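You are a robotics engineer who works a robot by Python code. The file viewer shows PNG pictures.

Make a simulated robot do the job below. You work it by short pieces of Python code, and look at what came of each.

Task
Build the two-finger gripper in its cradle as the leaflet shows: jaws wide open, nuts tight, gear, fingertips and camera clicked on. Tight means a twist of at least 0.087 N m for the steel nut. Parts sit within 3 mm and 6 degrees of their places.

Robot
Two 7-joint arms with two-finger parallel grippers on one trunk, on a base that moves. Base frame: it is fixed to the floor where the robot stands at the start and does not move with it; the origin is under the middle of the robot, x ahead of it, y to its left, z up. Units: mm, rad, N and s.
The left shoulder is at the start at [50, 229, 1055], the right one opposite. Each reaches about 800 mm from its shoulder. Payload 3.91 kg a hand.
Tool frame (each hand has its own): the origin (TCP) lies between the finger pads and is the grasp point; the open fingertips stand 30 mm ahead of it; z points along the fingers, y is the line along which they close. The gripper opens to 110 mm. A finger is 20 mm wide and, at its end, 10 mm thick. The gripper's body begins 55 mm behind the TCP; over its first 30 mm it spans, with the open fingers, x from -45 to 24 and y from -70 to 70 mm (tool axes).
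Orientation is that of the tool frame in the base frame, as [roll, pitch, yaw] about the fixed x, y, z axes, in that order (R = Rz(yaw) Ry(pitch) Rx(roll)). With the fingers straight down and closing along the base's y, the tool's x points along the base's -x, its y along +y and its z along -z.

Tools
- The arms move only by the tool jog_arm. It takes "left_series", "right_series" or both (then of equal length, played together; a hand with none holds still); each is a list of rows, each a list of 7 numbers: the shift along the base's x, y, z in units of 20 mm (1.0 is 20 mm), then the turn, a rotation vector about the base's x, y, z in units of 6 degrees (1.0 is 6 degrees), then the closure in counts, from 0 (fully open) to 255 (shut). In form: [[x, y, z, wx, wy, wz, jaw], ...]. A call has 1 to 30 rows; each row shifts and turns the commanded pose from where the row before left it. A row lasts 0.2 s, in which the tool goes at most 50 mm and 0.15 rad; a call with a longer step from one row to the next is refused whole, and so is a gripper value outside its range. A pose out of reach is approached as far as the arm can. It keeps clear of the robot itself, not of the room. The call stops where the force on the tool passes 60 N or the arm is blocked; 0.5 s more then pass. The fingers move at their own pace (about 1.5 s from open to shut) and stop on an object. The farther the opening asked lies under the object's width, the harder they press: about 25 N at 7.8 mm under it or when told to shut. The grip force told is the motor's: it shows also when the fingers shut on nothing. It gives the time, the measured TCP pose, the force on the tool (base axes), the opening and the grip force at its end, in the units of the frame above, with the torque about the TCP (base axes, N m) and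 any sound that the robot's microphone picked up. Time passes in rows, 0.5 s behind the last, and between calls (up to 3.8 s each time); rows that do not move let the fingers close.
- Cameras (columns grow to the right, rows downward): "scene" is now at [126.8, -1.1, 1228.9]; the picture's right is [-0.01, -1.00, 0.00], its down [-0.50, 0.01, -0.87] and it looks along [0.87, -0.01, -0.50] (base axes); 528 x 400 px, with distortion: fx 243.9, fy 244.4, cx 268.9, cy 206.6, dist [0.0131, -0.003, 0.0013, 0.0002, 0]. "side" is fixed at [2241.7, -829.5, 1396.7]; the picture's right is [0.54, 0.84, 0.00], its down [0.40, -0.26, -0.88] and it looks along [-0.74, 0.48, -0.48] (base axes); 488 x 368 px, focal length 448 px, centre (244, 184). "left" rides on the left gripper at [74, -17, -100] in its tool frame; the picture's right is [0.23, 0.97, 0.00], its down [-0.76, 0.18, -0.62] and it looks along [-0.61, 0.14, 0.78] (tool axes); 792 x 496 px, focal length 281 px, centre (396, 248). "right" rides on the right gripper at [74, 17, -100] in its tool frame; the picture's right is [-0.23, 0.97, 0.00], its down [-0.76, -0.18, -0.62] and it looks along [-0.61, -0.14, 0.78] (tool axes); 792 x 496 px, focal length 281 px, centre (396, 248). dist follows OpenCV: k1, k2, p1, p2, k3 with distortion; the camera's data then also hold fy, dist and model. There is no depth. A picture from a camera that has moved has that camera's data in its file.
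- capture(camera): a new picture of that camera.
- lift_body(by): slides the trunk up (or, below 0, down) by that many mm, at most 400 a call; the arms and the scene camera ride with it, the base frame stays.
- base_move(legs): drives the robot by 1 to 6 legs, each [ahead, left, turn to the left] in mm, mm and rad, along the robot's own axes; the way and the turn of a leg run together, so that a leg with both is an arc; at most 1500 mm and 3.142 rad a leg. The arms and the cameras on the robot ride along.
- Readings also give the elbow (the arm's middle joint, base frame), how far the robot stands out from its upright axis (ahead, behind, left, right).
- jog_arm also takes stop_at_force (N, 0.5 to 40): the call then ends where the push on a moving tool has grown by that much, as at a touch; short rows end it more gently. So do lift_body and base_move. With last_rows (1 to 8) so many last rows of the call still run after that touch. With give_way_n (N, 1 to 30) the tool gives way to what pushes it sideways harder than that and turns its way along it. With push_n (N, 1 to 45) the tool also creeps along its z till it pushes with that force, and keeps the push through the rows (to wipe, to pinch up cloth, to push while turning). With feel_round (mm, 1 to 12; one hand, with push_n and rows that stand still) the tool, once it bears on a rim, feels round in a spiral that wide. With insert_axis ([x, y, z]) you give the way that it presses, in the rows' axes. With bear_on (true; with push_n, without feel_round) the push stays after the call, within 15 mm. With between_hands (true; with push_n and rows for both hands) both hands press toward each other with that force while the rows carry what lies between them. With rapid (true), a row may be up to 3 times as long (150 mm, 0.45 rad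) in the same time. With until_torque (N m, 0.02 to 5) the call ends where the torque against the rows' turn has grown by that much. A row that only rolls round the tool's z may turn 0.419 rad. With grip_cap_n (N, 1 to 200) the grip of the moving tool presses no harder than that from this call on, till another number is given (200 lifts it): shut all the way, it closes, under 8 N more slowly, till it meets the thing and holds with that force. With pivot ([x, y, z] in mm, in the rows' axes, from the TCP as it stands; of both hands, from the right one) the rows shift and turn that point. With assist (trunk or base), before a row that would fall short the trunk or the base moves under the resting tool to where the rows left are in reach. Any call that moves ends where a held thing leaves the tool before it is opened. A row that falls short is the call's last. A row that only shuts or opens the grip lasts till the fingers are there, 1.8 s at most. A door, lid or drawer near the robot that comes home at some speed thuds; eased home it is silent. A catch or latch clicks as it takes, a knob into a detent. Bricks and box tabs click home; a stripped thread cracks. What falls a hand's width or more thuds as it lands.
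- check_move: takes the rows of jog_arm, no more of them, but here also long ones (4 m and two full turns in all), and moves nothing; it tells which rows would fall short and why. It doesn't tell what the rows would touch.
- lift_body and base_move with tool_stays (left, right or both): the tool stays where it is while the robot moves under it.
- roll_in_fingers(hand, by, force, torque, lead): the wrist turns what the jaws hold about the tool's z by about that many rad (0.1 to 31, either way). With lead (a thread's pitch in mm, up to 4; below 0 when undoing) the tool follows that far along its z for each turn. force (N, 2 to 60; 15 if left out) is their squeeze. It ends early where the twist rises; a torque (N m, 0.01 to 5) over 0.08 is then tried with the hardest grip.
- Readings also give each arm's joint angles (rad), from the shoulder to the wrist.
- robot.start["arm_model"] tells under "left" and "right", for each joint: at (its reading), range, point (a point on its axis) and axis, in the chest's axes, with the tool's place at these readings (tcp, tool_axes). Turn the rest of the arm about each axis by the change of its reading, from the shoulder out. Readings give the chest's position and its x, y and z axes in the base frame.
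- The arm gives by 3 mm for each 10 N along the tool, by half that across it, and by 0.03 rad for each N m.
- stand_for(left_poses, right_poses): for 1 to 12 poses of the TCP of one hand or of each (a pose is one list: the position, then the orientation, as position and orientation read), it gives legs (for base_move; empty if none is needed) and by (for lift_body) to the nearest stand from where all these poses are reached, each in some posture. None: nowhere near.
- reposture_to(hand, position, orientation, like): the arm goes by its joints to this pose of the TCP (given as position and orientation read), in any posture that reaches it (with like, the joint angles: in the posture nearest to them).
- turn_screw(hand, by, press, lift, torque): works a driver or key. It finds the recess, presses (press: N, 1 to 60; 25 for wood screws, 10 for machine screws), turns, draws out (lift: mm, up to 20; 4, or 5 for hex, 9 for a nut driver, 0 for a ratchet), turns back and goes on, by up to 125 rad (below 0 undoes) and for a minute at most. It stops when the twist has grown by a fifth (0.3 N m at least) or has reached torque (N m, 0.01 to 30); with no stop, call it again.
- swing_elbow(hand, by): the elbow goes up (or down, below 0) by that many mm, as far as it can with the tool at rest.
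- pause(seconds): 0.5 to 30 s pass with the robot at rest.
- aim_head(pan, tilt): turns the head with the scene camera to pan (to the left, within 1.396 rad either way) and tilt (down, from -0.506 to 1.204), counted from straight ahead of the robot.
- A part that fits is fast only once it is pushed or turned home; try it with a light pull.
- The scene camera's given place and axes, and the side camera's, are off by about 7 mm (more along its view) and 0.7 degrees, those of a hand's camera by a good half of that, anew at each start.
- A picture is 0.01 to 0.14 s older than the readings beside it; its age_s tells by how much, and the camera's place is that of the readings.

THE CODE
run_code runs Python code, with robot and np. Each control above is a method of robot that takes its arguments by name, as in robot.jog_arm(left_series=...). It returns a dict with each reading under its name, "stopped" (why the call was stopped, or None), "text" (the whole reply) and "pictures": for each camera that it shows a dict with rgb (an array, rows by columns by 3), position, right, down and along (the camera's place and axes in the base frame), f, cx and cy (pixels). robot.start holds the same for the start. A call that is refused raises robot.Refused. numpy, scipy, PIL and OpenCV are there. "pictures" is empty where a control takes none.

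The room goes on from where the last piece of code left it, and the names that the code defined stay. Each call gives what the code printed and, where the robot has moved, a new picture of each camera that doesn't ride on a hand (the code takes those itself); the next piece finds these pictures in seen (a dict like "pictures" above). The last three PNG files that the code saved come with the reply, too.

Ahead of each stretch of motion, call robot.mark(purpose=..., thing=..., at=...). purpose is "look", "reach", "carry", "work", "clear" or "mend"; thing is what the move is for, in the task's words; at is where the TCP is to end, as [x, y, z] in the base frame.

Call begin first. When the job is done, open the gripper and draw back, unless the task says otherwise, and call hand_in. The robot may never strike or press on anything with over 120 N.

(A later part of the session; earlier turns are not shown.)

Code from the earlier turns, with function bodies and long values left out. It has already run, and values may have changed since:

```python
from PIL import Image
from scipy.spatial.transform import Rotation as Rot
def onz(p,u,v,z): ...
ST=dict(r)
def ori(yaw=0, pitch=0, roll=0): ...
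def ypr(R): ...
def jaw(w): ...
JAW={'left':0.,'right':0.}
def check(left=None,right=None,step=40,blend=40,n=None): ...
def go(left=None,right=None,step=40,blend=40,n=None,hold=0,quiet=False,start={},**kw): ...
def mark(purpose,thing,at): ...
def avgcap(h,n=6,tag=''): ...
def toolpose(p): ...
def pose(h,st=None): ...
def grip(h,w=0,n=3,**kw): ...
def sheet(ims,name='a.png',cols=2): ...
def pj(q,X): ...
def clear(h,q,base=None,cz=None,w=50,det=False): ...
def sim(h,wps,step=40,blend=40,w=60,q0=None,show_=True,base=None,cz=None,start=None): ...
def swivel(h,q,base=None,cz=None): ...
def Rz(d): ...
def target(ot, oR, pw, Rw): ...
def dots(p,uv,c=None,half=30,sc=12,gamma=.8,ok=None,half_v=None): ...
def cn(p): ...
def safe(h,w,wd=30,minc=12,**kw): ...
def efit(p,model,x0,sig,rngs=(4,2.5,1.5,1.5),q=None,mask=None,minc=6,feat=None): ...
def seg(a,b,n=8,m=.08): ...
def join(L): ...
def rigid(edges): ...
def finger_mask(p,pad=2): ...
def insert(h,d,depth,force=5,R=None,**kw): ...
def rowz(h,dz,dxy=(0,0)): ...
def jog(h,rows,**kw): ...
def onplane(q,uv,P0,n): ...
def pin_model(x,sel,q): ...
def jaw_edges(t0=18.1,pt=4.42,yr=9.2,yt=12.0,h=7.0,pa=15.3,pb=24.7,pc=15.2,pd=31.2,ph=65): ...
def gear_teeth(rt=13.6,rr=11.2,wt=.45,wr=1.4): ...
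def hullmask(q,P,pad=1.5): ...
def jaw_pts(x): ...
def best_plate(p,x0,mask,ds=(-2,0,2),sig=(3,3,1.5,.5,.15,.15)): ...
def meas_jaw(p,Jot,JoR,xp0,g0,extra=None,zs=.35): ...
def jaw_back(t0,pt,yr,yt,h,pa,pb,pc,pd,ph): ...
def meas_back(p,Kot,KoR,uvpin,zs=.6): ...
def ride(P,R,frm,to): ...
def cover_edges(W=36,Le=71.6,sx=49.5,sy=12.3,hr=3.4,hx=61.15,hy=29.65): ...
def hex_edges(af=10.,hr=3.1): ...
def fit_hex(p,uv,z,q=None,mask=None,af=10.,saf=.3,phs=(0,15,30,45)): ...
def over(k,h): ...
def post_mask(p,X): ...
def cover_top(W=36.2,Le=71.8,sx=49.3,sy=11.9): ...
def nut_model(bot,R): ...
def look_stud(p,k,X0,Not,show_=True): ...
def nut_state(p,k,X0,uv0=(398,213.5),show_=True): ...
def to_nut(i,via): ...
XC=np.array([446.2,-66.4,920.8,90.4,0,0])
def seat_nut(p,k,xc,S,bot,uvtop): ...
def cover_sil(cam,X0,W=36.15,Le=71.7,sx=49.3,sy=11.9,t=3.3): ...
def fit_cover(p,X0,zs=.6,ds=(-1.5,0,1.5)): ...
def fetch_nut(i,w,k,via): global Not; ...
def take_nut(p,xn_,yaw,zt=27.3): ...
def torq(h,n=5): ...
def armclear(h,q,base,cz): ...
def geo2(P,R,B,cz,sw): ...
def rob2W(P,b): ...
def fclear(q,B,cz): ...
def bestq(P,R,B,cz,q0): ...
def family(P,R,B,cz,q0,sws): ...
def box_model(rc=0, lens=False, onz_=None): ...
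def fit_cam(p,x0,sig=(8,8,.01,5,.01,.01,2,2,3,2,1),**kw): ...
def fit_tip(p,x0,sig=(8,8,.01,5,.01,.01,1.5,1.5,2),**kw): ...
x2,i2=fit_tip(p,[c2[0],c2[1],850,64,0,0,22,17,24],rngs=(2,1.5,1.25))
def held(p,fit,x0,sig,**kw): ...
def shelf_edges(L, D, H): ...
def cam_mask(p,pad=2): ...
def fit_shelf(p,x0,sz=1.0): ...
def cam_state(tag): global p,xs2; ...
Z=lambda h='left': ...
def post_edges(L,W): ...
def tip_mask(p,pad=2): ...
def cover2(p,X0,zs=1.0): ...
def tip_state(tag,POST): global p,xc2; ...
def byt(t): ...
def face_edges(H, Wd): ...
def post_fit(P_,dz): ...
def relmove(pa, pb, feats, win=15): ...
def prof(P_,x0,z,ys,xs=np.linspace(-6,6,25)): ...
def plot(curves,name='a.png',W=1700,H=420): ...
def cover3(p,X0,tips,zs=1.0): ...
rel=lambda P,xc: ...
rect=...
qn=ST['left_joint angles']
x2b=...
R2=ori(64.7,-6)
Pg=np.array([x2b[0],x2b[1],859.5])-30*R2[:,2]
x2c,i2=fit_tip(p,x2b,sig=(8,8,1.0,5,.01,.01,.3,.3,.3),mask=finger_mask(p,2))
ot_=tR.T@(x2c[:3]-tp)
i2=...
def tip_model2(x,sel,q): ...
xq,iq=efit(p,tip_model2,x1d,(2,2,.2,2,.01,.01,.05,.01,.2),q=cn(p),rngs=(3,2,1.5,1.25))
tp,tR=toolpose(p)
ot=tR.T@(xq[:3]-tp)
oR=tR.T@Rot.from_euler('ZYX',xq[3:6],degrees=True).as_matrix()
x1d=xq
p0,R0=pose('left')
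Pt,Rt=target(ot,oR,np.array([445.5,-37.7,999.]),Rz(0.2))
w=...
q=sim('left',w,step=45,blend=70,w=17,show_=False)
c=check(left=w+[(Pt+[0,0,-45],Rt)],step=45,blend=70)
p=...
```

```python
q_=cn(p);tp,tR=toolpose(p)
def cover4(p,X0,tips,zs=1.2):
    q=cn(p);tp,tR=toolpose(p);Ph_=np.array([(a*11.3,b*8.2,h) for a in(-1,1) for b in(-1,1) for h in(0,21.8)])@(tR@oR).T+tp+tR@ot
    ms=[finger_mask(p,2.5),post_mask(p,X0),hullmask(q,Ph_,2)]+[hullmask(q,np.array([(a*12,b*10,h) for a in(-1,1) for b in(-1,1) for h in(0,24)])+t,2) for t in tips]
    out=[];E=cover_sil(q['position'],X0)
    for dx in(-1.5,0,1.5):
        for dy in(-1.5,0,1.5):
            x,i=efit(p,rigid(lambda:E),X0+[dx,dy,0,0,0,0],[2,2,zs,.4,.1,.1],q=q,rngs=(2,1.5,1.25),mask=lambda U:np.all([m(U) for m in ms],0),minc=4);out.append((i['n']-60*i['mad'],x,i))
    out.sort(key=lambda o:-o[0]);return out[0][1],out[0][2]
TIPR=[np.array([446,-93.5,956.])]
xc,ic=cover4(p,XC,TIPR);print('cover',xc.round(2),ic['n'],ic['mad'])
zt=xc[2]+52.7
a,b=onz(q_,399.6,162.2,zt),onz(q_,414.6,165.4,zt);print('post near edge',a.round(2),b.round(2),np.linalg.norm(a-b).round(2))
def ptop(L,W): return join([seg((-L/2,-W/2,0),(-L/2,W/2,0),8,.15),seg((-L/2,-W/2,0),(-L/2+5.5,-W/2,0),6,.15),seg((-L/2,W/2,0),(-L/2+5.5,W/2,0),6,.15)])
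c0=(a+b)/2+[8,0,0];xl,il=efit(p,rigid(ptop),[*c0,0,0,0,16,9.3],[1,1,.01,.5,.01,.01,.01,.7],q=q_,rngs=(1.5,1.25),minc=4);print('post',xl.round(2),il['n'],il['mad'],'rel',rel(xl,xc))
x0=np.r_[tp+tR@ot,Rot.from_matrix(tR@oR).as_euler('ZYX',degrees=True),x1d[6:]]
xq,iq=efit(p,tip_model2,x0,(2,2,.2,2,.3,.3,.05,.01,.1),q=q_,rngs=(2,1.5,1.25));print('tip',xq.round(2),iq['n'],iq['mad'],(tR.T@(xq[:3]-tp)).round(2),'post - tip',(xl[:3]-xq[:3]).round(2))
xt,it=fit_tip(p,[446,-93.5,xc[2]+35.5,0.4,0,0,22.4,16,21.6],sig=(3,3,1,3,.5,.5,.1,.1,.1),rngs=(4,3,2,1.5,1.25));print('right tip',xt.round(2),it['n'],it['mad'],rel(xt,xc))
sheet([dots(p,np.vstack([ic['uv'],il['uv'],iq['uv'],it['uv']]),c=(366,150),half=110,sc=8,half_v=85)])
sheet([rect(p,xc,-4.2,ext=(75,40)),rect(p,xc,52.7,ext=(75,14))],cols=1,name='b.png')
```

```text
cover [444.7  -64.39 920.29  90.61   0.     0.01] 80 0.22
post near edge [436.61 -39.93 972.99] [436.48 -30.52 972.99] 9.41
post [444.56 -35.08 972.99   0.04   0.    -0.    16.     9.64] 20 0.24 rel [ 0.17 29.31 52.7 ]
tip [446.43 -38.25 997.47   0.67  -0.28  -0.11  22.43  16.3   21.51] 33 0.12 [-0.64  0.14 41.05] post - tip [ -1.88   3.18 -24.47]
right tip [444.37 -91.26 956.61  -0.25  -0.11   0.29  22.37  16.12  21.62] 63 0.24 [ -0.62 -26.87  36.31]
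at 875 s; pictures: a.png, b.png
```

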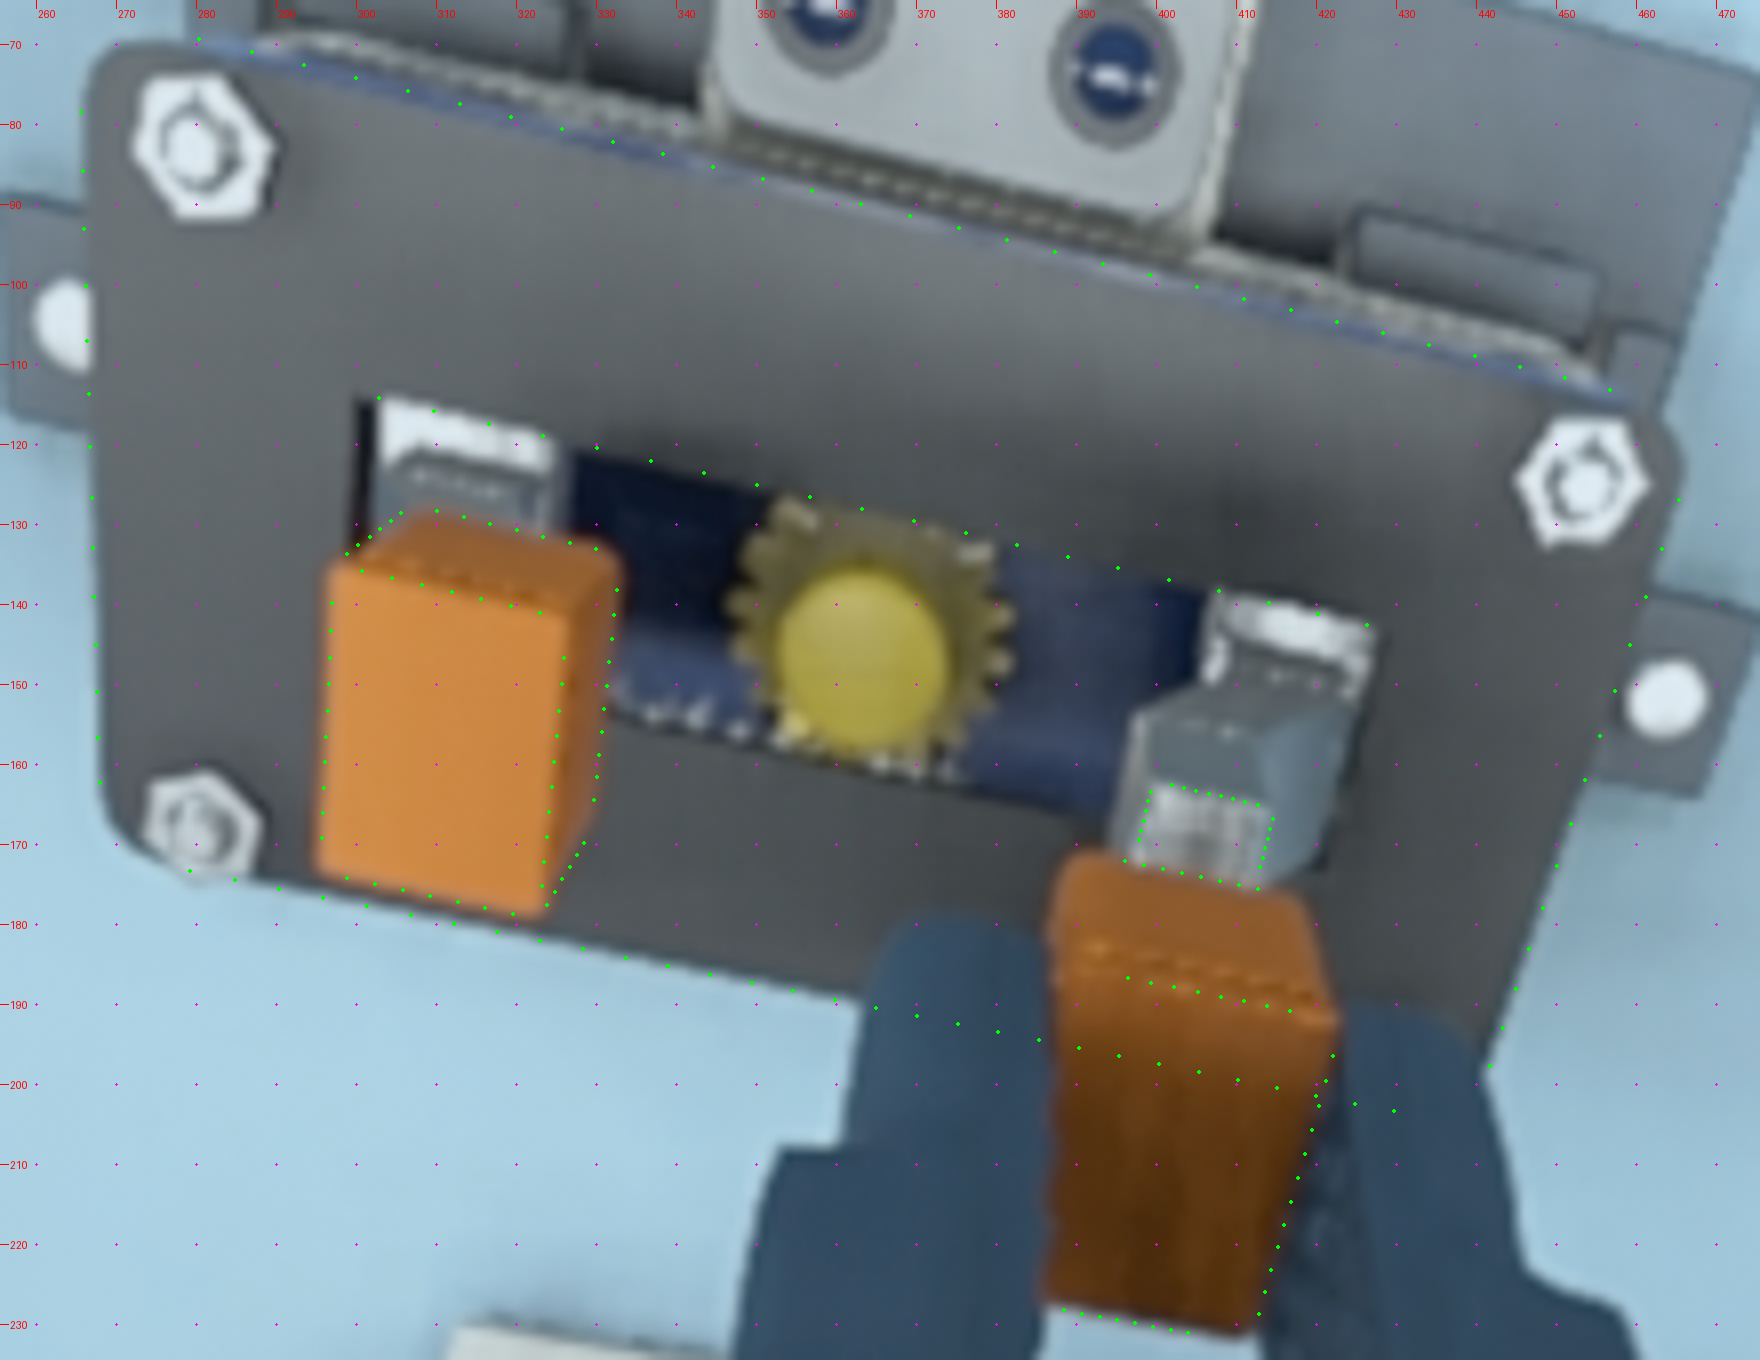

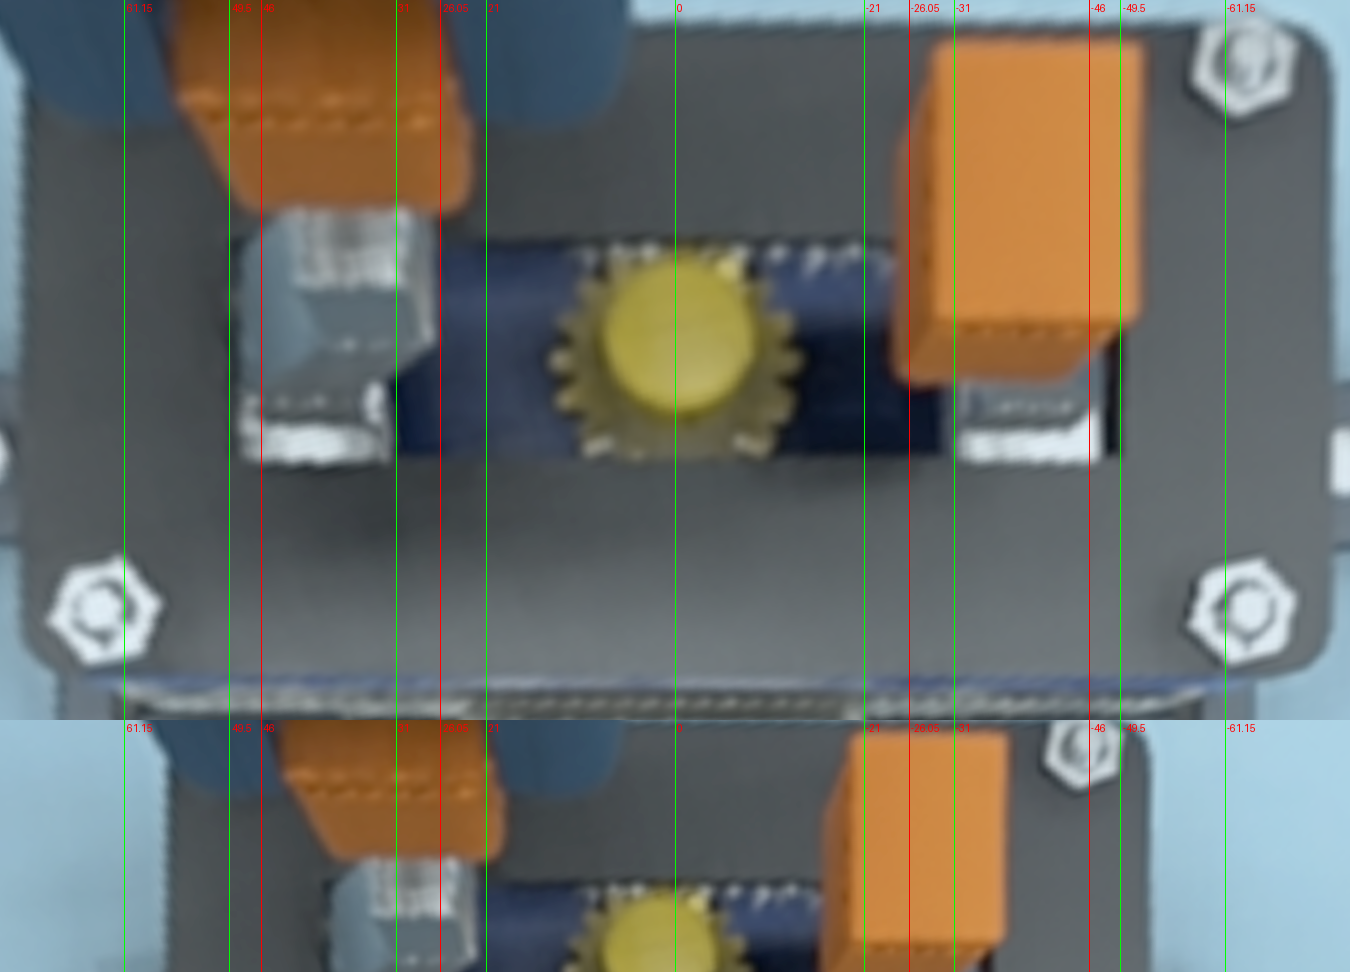

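```python
pA2=p;xcA=xc;xlA=xl.copy();POSTL=rel(xl,xc)
ot=tR.T@(xq[:3]-tp);d=xl[:3]-xq[:3]
r=insert('left',d[:2],-d[2]-5,force=3,R=Rz(-0.3)@tR)
p=avgcap('left',6,'or2 over post 2');q_=cn(p);tp,tR=toolpose(p)
xc2,ic=cover4(p,np.r_[xc[:4],0,0],TIPR);print('cover',xc2.round(2),ic['n'],ic['mad'])
pt=xc2[:3]+Rz(xc2[3]-90)@POSTL;cb=tp+tR@ot;print('post top',pt.round(2),'tip bottom',cb.round(2),'diff',(pt-cb).round(2),Rot.from_matrix(tR@oR).as_euler('ZYX',degrees=True).round(2))
PP=np.array([(-8,b*4.8,z) for b in(-1,1) for z in np.linspace(-20,0,6)])+pt
sheet([dots(p,np.vstack([ic['uv'],pj(q_,PP)]),c=(404,172),half=40,sc=20,gamma=.8)])
```

```text
left pos [ 448.5  -35.7 1020.4] ypr [ 0.09 -5.96 -0.03] F [ 0.4  0.  -0.6] T [-0.02 -0.01 -0.02] w 15.9 gf 25.1 elb [ 618.  227. 1244.] q [0.757, 1.417, -0.951, 2.11, -1.677, 1.407, -0.995]
t 876.4 stopped None base [ 77.66 280.76  -1.49] chest z 1281.5 {"left joints allow a turn about the tool's z of": [1.92, -4.014]}
went [ -2.38   2.25 -17.88] [ 0.15 -6.04 -0.27]
cover [444.42 -65.56 920.75  90.73   0.01   0.01] 78 0.27
post top [444.22 -36.25 973.45] tip bottom [443.95 -36.02 979.6 ] diff [ 0.27 -0.23 -6.15] [ 0.24 -0.02 -0.14]
at 876 s; pictures: scene, side, a.png
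```

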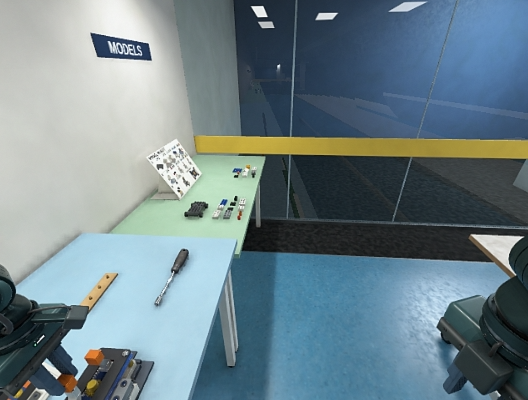

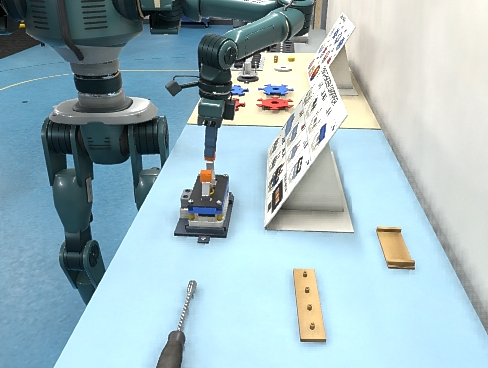

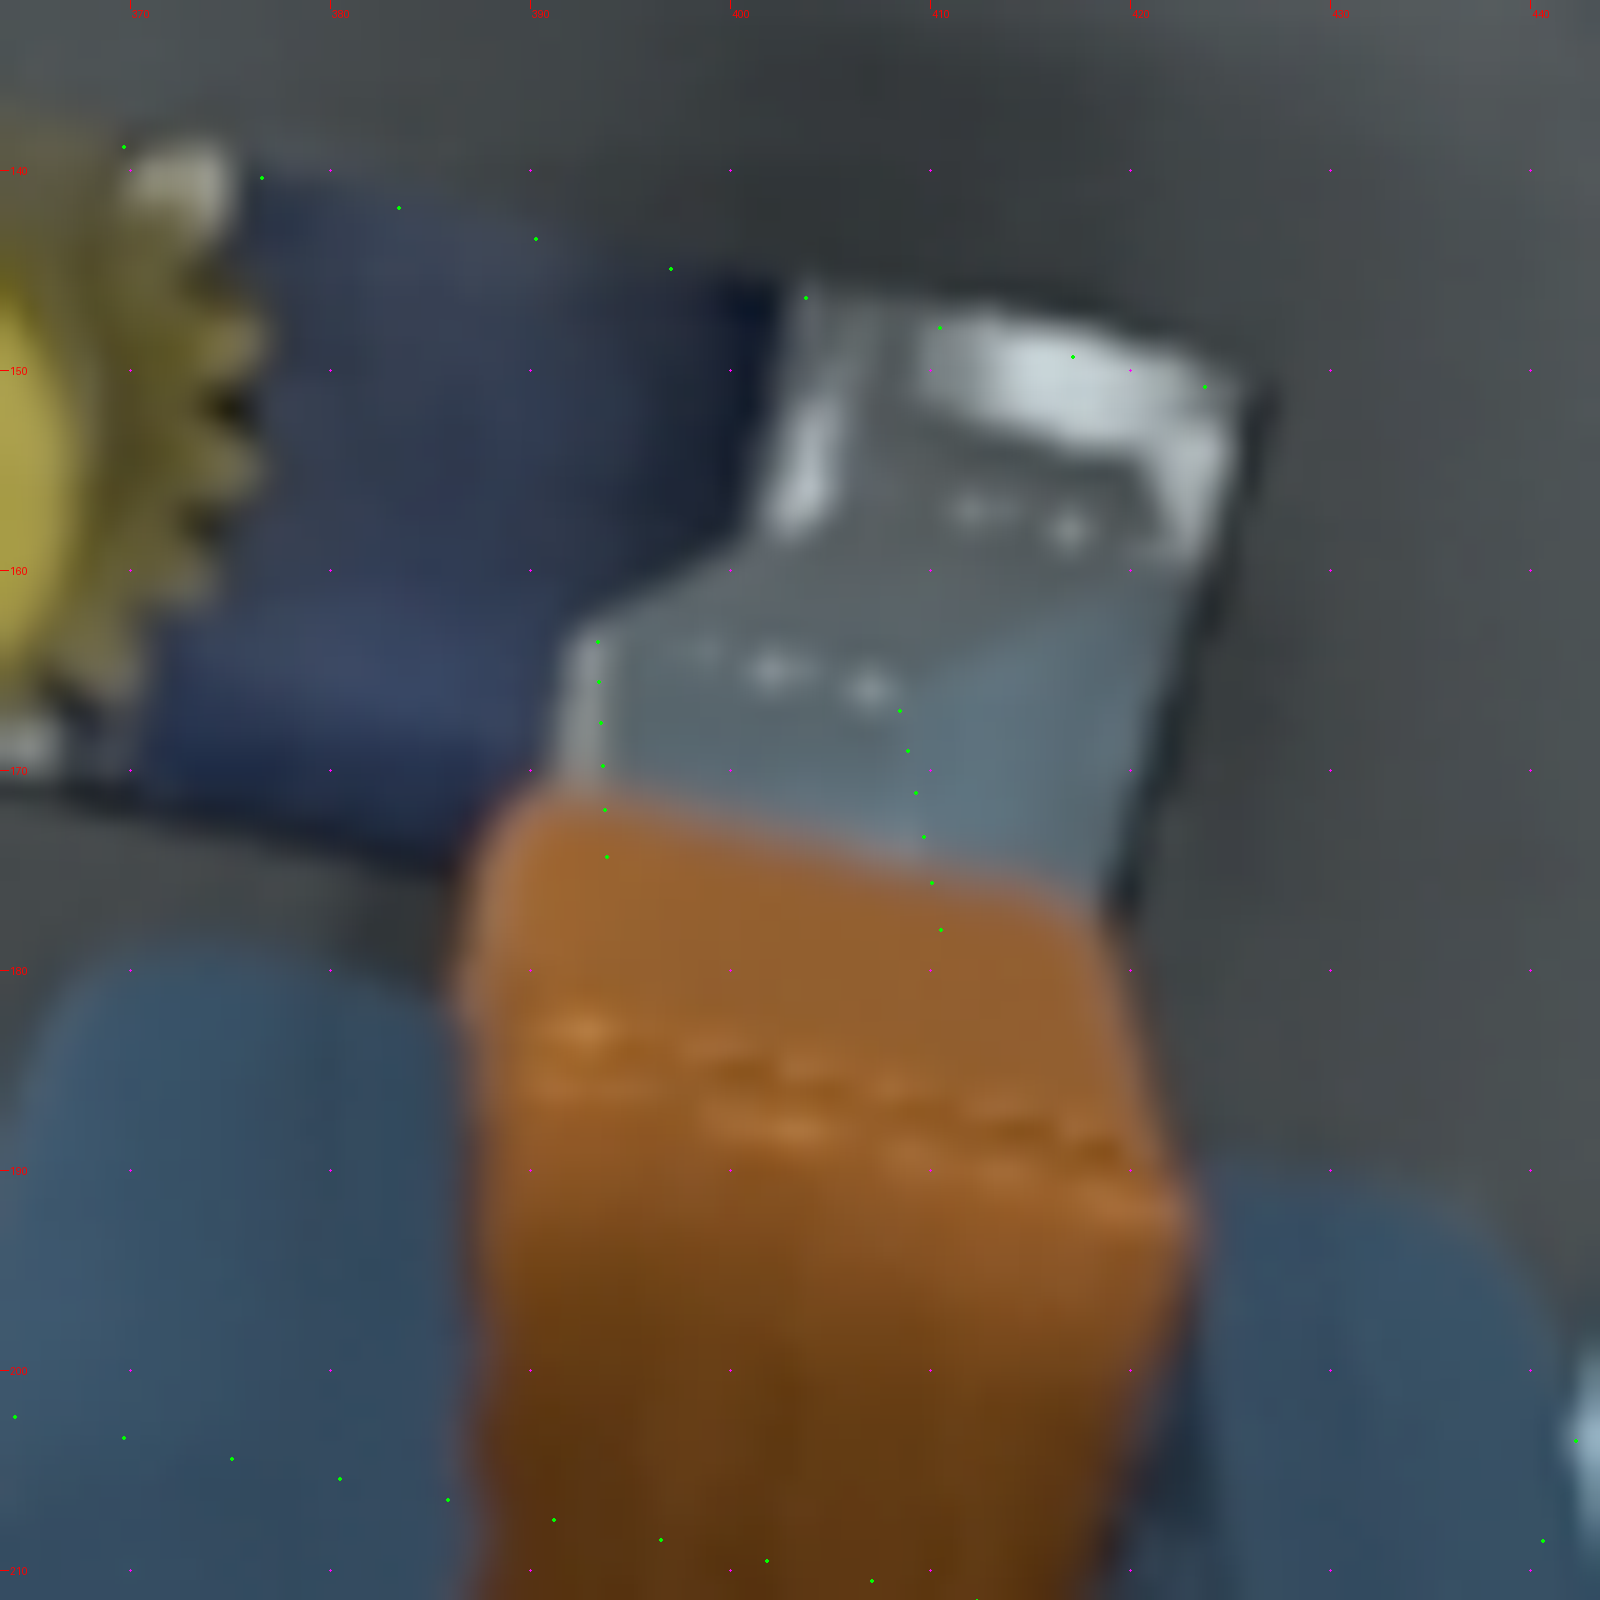

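```python
mark('work','fingertip',pose('left')[0]+[0,0,-23.5])
z0=pose('left')[0]
rows=[rowz('left',-2.0,(0.1,-0.2)),rowz('left',-2.0)]+[rowz('left',-1.2)]*5+[rowz('left',-2.5)]*8
r=jog('left',rows,stop_at_force=12);print('went',(pose('left')[0]-z0).round(2))
def state2(tag):
    global p,xc2
    p=avgcap('left',6,tag);q_=cn(p);tp,tR=toolpose(p)
    x0=np.r_[tp+tR@ot,Rot.from_matrix(tR@oR).as_euler('ZYX',degrees=True),x1d[6:]]
    xq,iq=efit(p,tip_model2,x0,(2,2,.3,2,.5,.5,.05,.01,.1),q=q_,rngs=(2,1.5,1.25))
    xc2,ic=cover4(p,np.r_[xc2[:4],0,0],TIPR)
    xt,it=fit_tip(p,[*(xc2[:3]+[0,-27,36.2]),0.4,0,0,22.4,16,21.6],sig=(3,3,.5,3,.5,.5,.1,.1,.1),rngs=(3,2,1.5,1.25),mask=finger_mask(p,2))
    print('cover',xc2.round(2),ic['n'],ic['mad'],'\nheld tip rel',rel(xq,xc2),xq[3:6].round(2),'in tool',(tR.T@(xq[:3]-tp)).round(2),'\nright tip rel',rel(xt,xc2),xt[3:6].round(2),it['mad'])
    sheet([rect(p,xc2,-4.2,ext=(75,40))])
state2('or2 on post')
```

```text
left pos [448.3 -38.2 997.8] ypr [ 0.15 -6.07 -0.49] F [ 0.2 -0.4  3.3] T [-0.04  0.03 -0.05] w 15.9 gf 25.3 elb [ 616.  222. 1234.] q [0.716, 1.395, -0.977, 2.084, -1.728, 1.353, -1.0]
t 880.1 stopped stopped in row 15 (left hand): the force on the tool changed by as much as was asked; the commanded pose now lies on the row's line, as far along as the tool got base [ 77.58 280.7   -1.49] chest z 1281.4 {"left joints allow a turn about the tool's z of": [1.92, -4.014], 'heard': 'snap', 'stopped in row 15 (left hand)': "the force on the tool changed by as much as was asked; the commanded pose now lies on the row's line, as far along as the tool got"}
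went [ -0.37  -0.49 -24.48]
cover [442.75 -64.7  920.59  90.53  -0.01  -0.  ] 71 0.16 
held tip rel [ 0.91 28.06 34.64] [ 0.05 -0.6  -0.3 ] in tool [-0.47  0.14 40.97] 
right tip rel [  0.16 -26.59  36.07] [-0.24 -0.07  0.41] 0.23
at 880 s; pictures: scene, side, a.png
```

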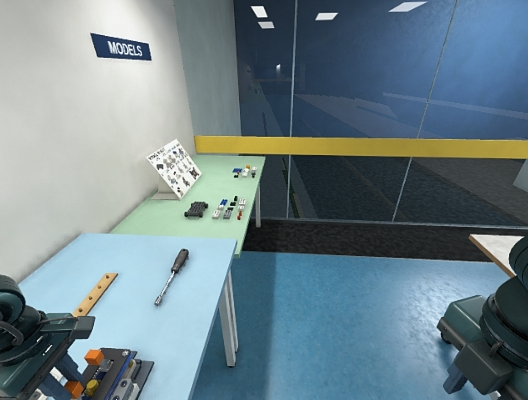

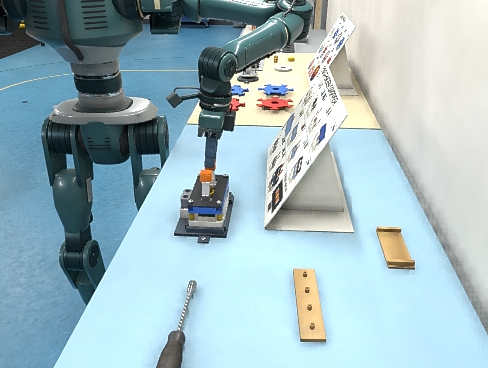

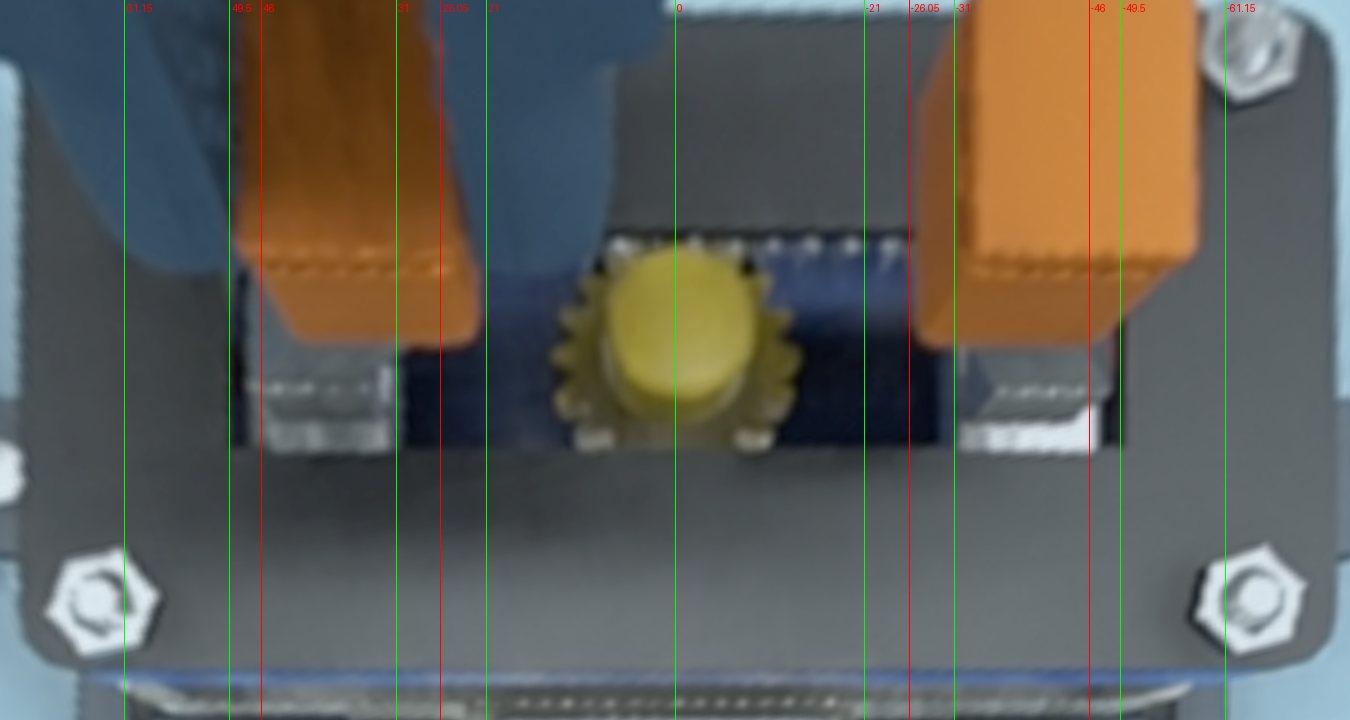

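```python
r=jog('left',[rowz('left',0.7,(0,-0.3)),rowz('left',0.7,(0,-0.3)),rowz('left',0.6),Z(),Z(),Z()])
state2('or2 pull')
```

```text
left pos [448.4 -36.4 998.5] ypr [ 0.21 -5.9  -0.32] F [-1.   0.9 -2.9] T [-0.03  0.01  0.  ] w 15.9 gf 25.1 elb [ 617.  221. 1239.] q [0.716, 1.398, -0.977, 2.086, -1.726, 1.356, -1.0]
t 881.4 stopped None base [ 77.58 280.7   -1.49] chest z 1281.5 {'left_mean force': [-0.01, -0.17, -2.33], 'right_mean force': [0.03, 0.04, 0.06], "left joints allow a turn about the tool's z of": [1.92, -4.014]}
cover [444.05 -64.45 920.04  90.5   -0.01  -0.01] 66 0.14 
held tip rel [ 1.43 28.71 35.31] [ 0.05 -0.6  -0.  ] in tool [-0.5   0.13 40.98] 
right tip rel [  0.13 -26.8   36.07] [-0.01 -0.23  0.4 ] 0.24
at 881 s; pictures: scene, side, a.png
```

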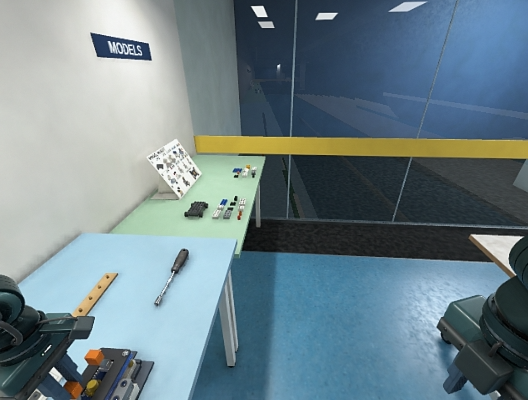

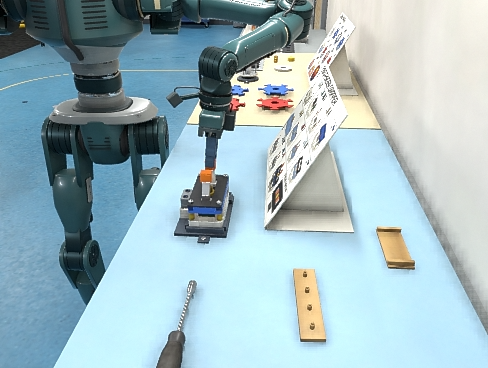

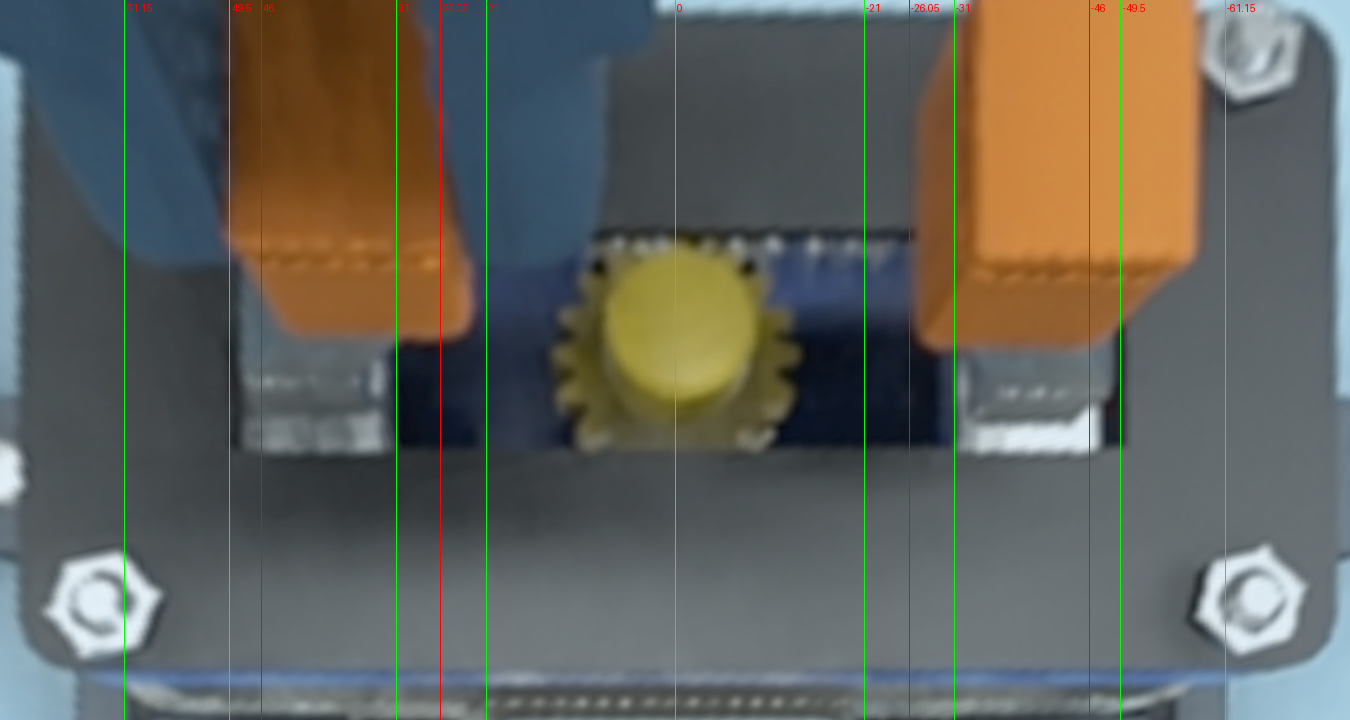

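```python
mark('work','jaw',pose('left')[0]+[-0.5,-1.8,-0.8])
r=jog('left',[rowz('left',-0.5,(-0.3,-0.4)),rowz('left',-0.4,(-0.3,-0.5)),rowz('left',0,(0,-0.5)),rowz('left',0,(0,-0.5)),Z(),Z()],stop_at_force=5)
state2('or2 nudge')
```

```text
left pos [448.8 -38.8 997.8] ypr [ 0.21 -5.84 -0.32] F [ 1.  -1.5 -0.9] T [ 0.01 -0.07 -0.02] w 15.9 gf 24.5 elb [ 616.  219. 1233.] q [0.719, 1.386, -0.976, 2.079, -1.73, 1.367, -0.998]
t 882.8 stopped None base [ 77.58 280.7   -1.49] chest z 1281.5 {'left_mean force': [-0.23, 0.83, -0.61], 'right_mean force': [0.0, -0.09, -0.41], "left joints allow a turn about the tool's z of": [1.92, -4.014]}
cover [444.77 -64.56 920.14  90.61   0.    -0.01] 64 0.15 
held tip rel [ 0.81 26.1  35.03] [ 0.53  0.34 -0.14] in tool [-0.55  0.15 41.19] 
right tip rel [  0.19 -26.59  36.22] [ 0.1  -0.04  0.35] 0.24
at 883 s; pictures: scene, side, a.png
```

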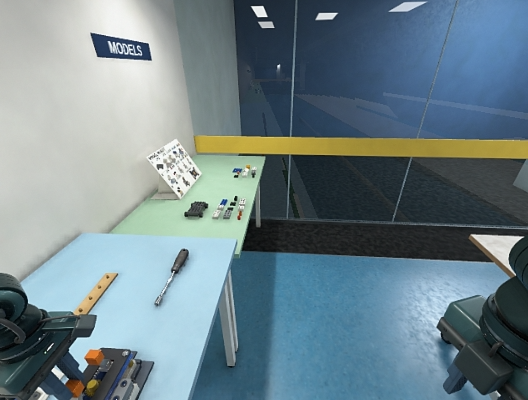

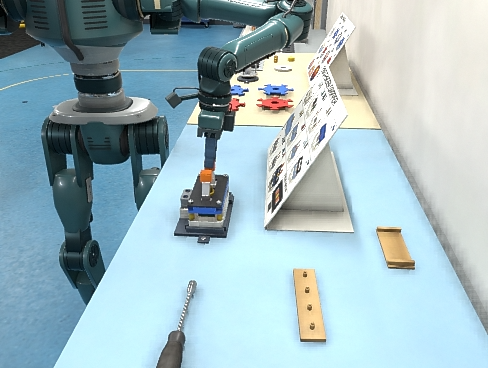

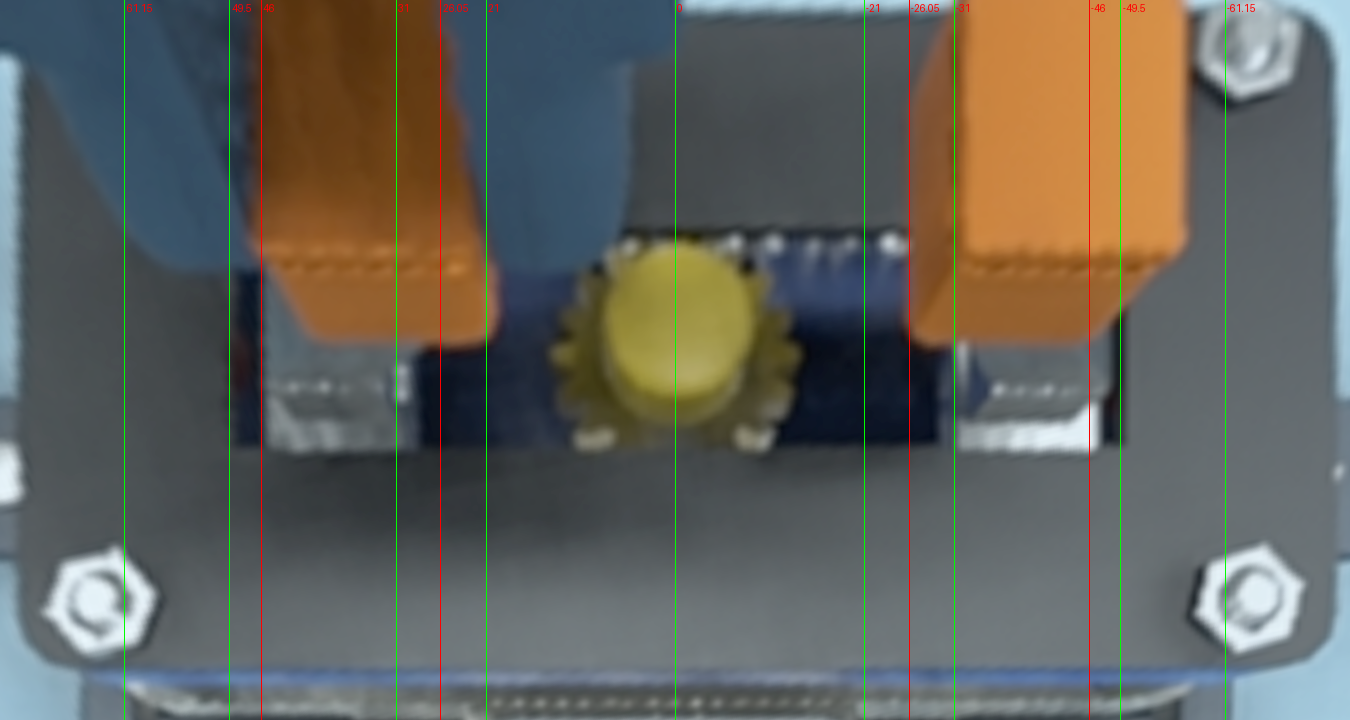

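```python
p0,R0=pose('left');mark('clear','gripper',p0+[-10,0,110])
JAW['left']=jaw(28)
r=jog('left',[Z(),Z()]+[rowz('left',5),rowz('left',12),rowz('left',20)])
r=go(left=[(p0+[10,-10,105],ori(0,-8),60)],step=30)
p=avgcap('left',8,'final');q_=cn(p)
TIPS=[np.array([446,-92.5,956.]),np.array([446,-39.5,956.])]
xc,ic=cover3(p,np.r_[xc2[:4],0,0],TIPS,zs=1.5);print('cover',xc.round(2),ic['n'],ic['mad'])
U=[ic['uv']]
for y in(26,-26.6):
    xt,it=fit_tip(p,[*(xc[:3]+[0,y,35.8]),0.4,0,0,22.4,16,21.6],sig=(3,3,1,3,1,1,.1,.1,.1),rngs=(3,2,1.5,1.25),mask=finger_mask(p,2));print('tip rel',rel(xt,xc),xt[3:6].round(2),it['n'],it['mad']);U.append(it['uv'])
xk,ik_=fit_cam(p,[*(xc[:3]+[-51.3,0,-38.5]),90.5,0,0,45.6,21.5,24,26,6],sig=(3,3,1,3,.3,.3,.2,.2,.2,.2,.2),rngs=(3,2,1.5,1.25));print('camera rel',rel(xk,xc),xk[3:6].round(2),ik_['n'],ik_['mad'])
Image.fromarray(p['rgb']).resize((1584,992),Image.LANCZOS).save('a.png')
sheet([rect(p,xc,-4.2,ext=(80,65))],name='b.png')
```

```text
left pos [ 448.1  -39.4 1033.4] ypr [ 0.21 -5.84 -0.32] F [-0.3 -0.2  0.1] T [ 0.01 -0.01  0.05] w 28.1 gf 0.1 elb [ 615.  225. 1245.] q [0.775, 1.414, -0.922, 2.117, -1.656, 1.449, -0.988]
t 884.5 stopped None base [ 77.66 280.76  -1.49] chest z 1281.5 {"left joints allow a turn about the tool's z of": [1.92, -4.014]}
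left pos [ 460.   -48.8 1101.4] ypr [-0.2  -8.25  0.15] F [ 0.2  0.  -0.5] T [-0.01  0.    0.02] w 59.4 gf 0.1 elb [ 617.  223. 1256.] q [0.897, 1.412, -0.813, 2.056, -1.491, 1.627, -1.042]
t 885.7 stopped None base [ 77.66 280.76  -1.49] chest z 1281.5 {"left joints allow a turn about the tool's z of": [1.92, -4.014]}
cover [443.83 -65.69 921.45  90.64   0.01   0.02] 104 0.18
tip rel [-0.36 25.28 36.73] [ 1.69  1.35 -0.22] 59 0.27
tip rel [ -0.8  -26.8   36.75] [-2.79  1.49 -0.36] 63 0.33
camera rel [-50.2    0.47 -38.52] [90.98 -0.02 -0.  ] 60 0.12
at 886 s; pictures: scene, side, a.png, b.png
```

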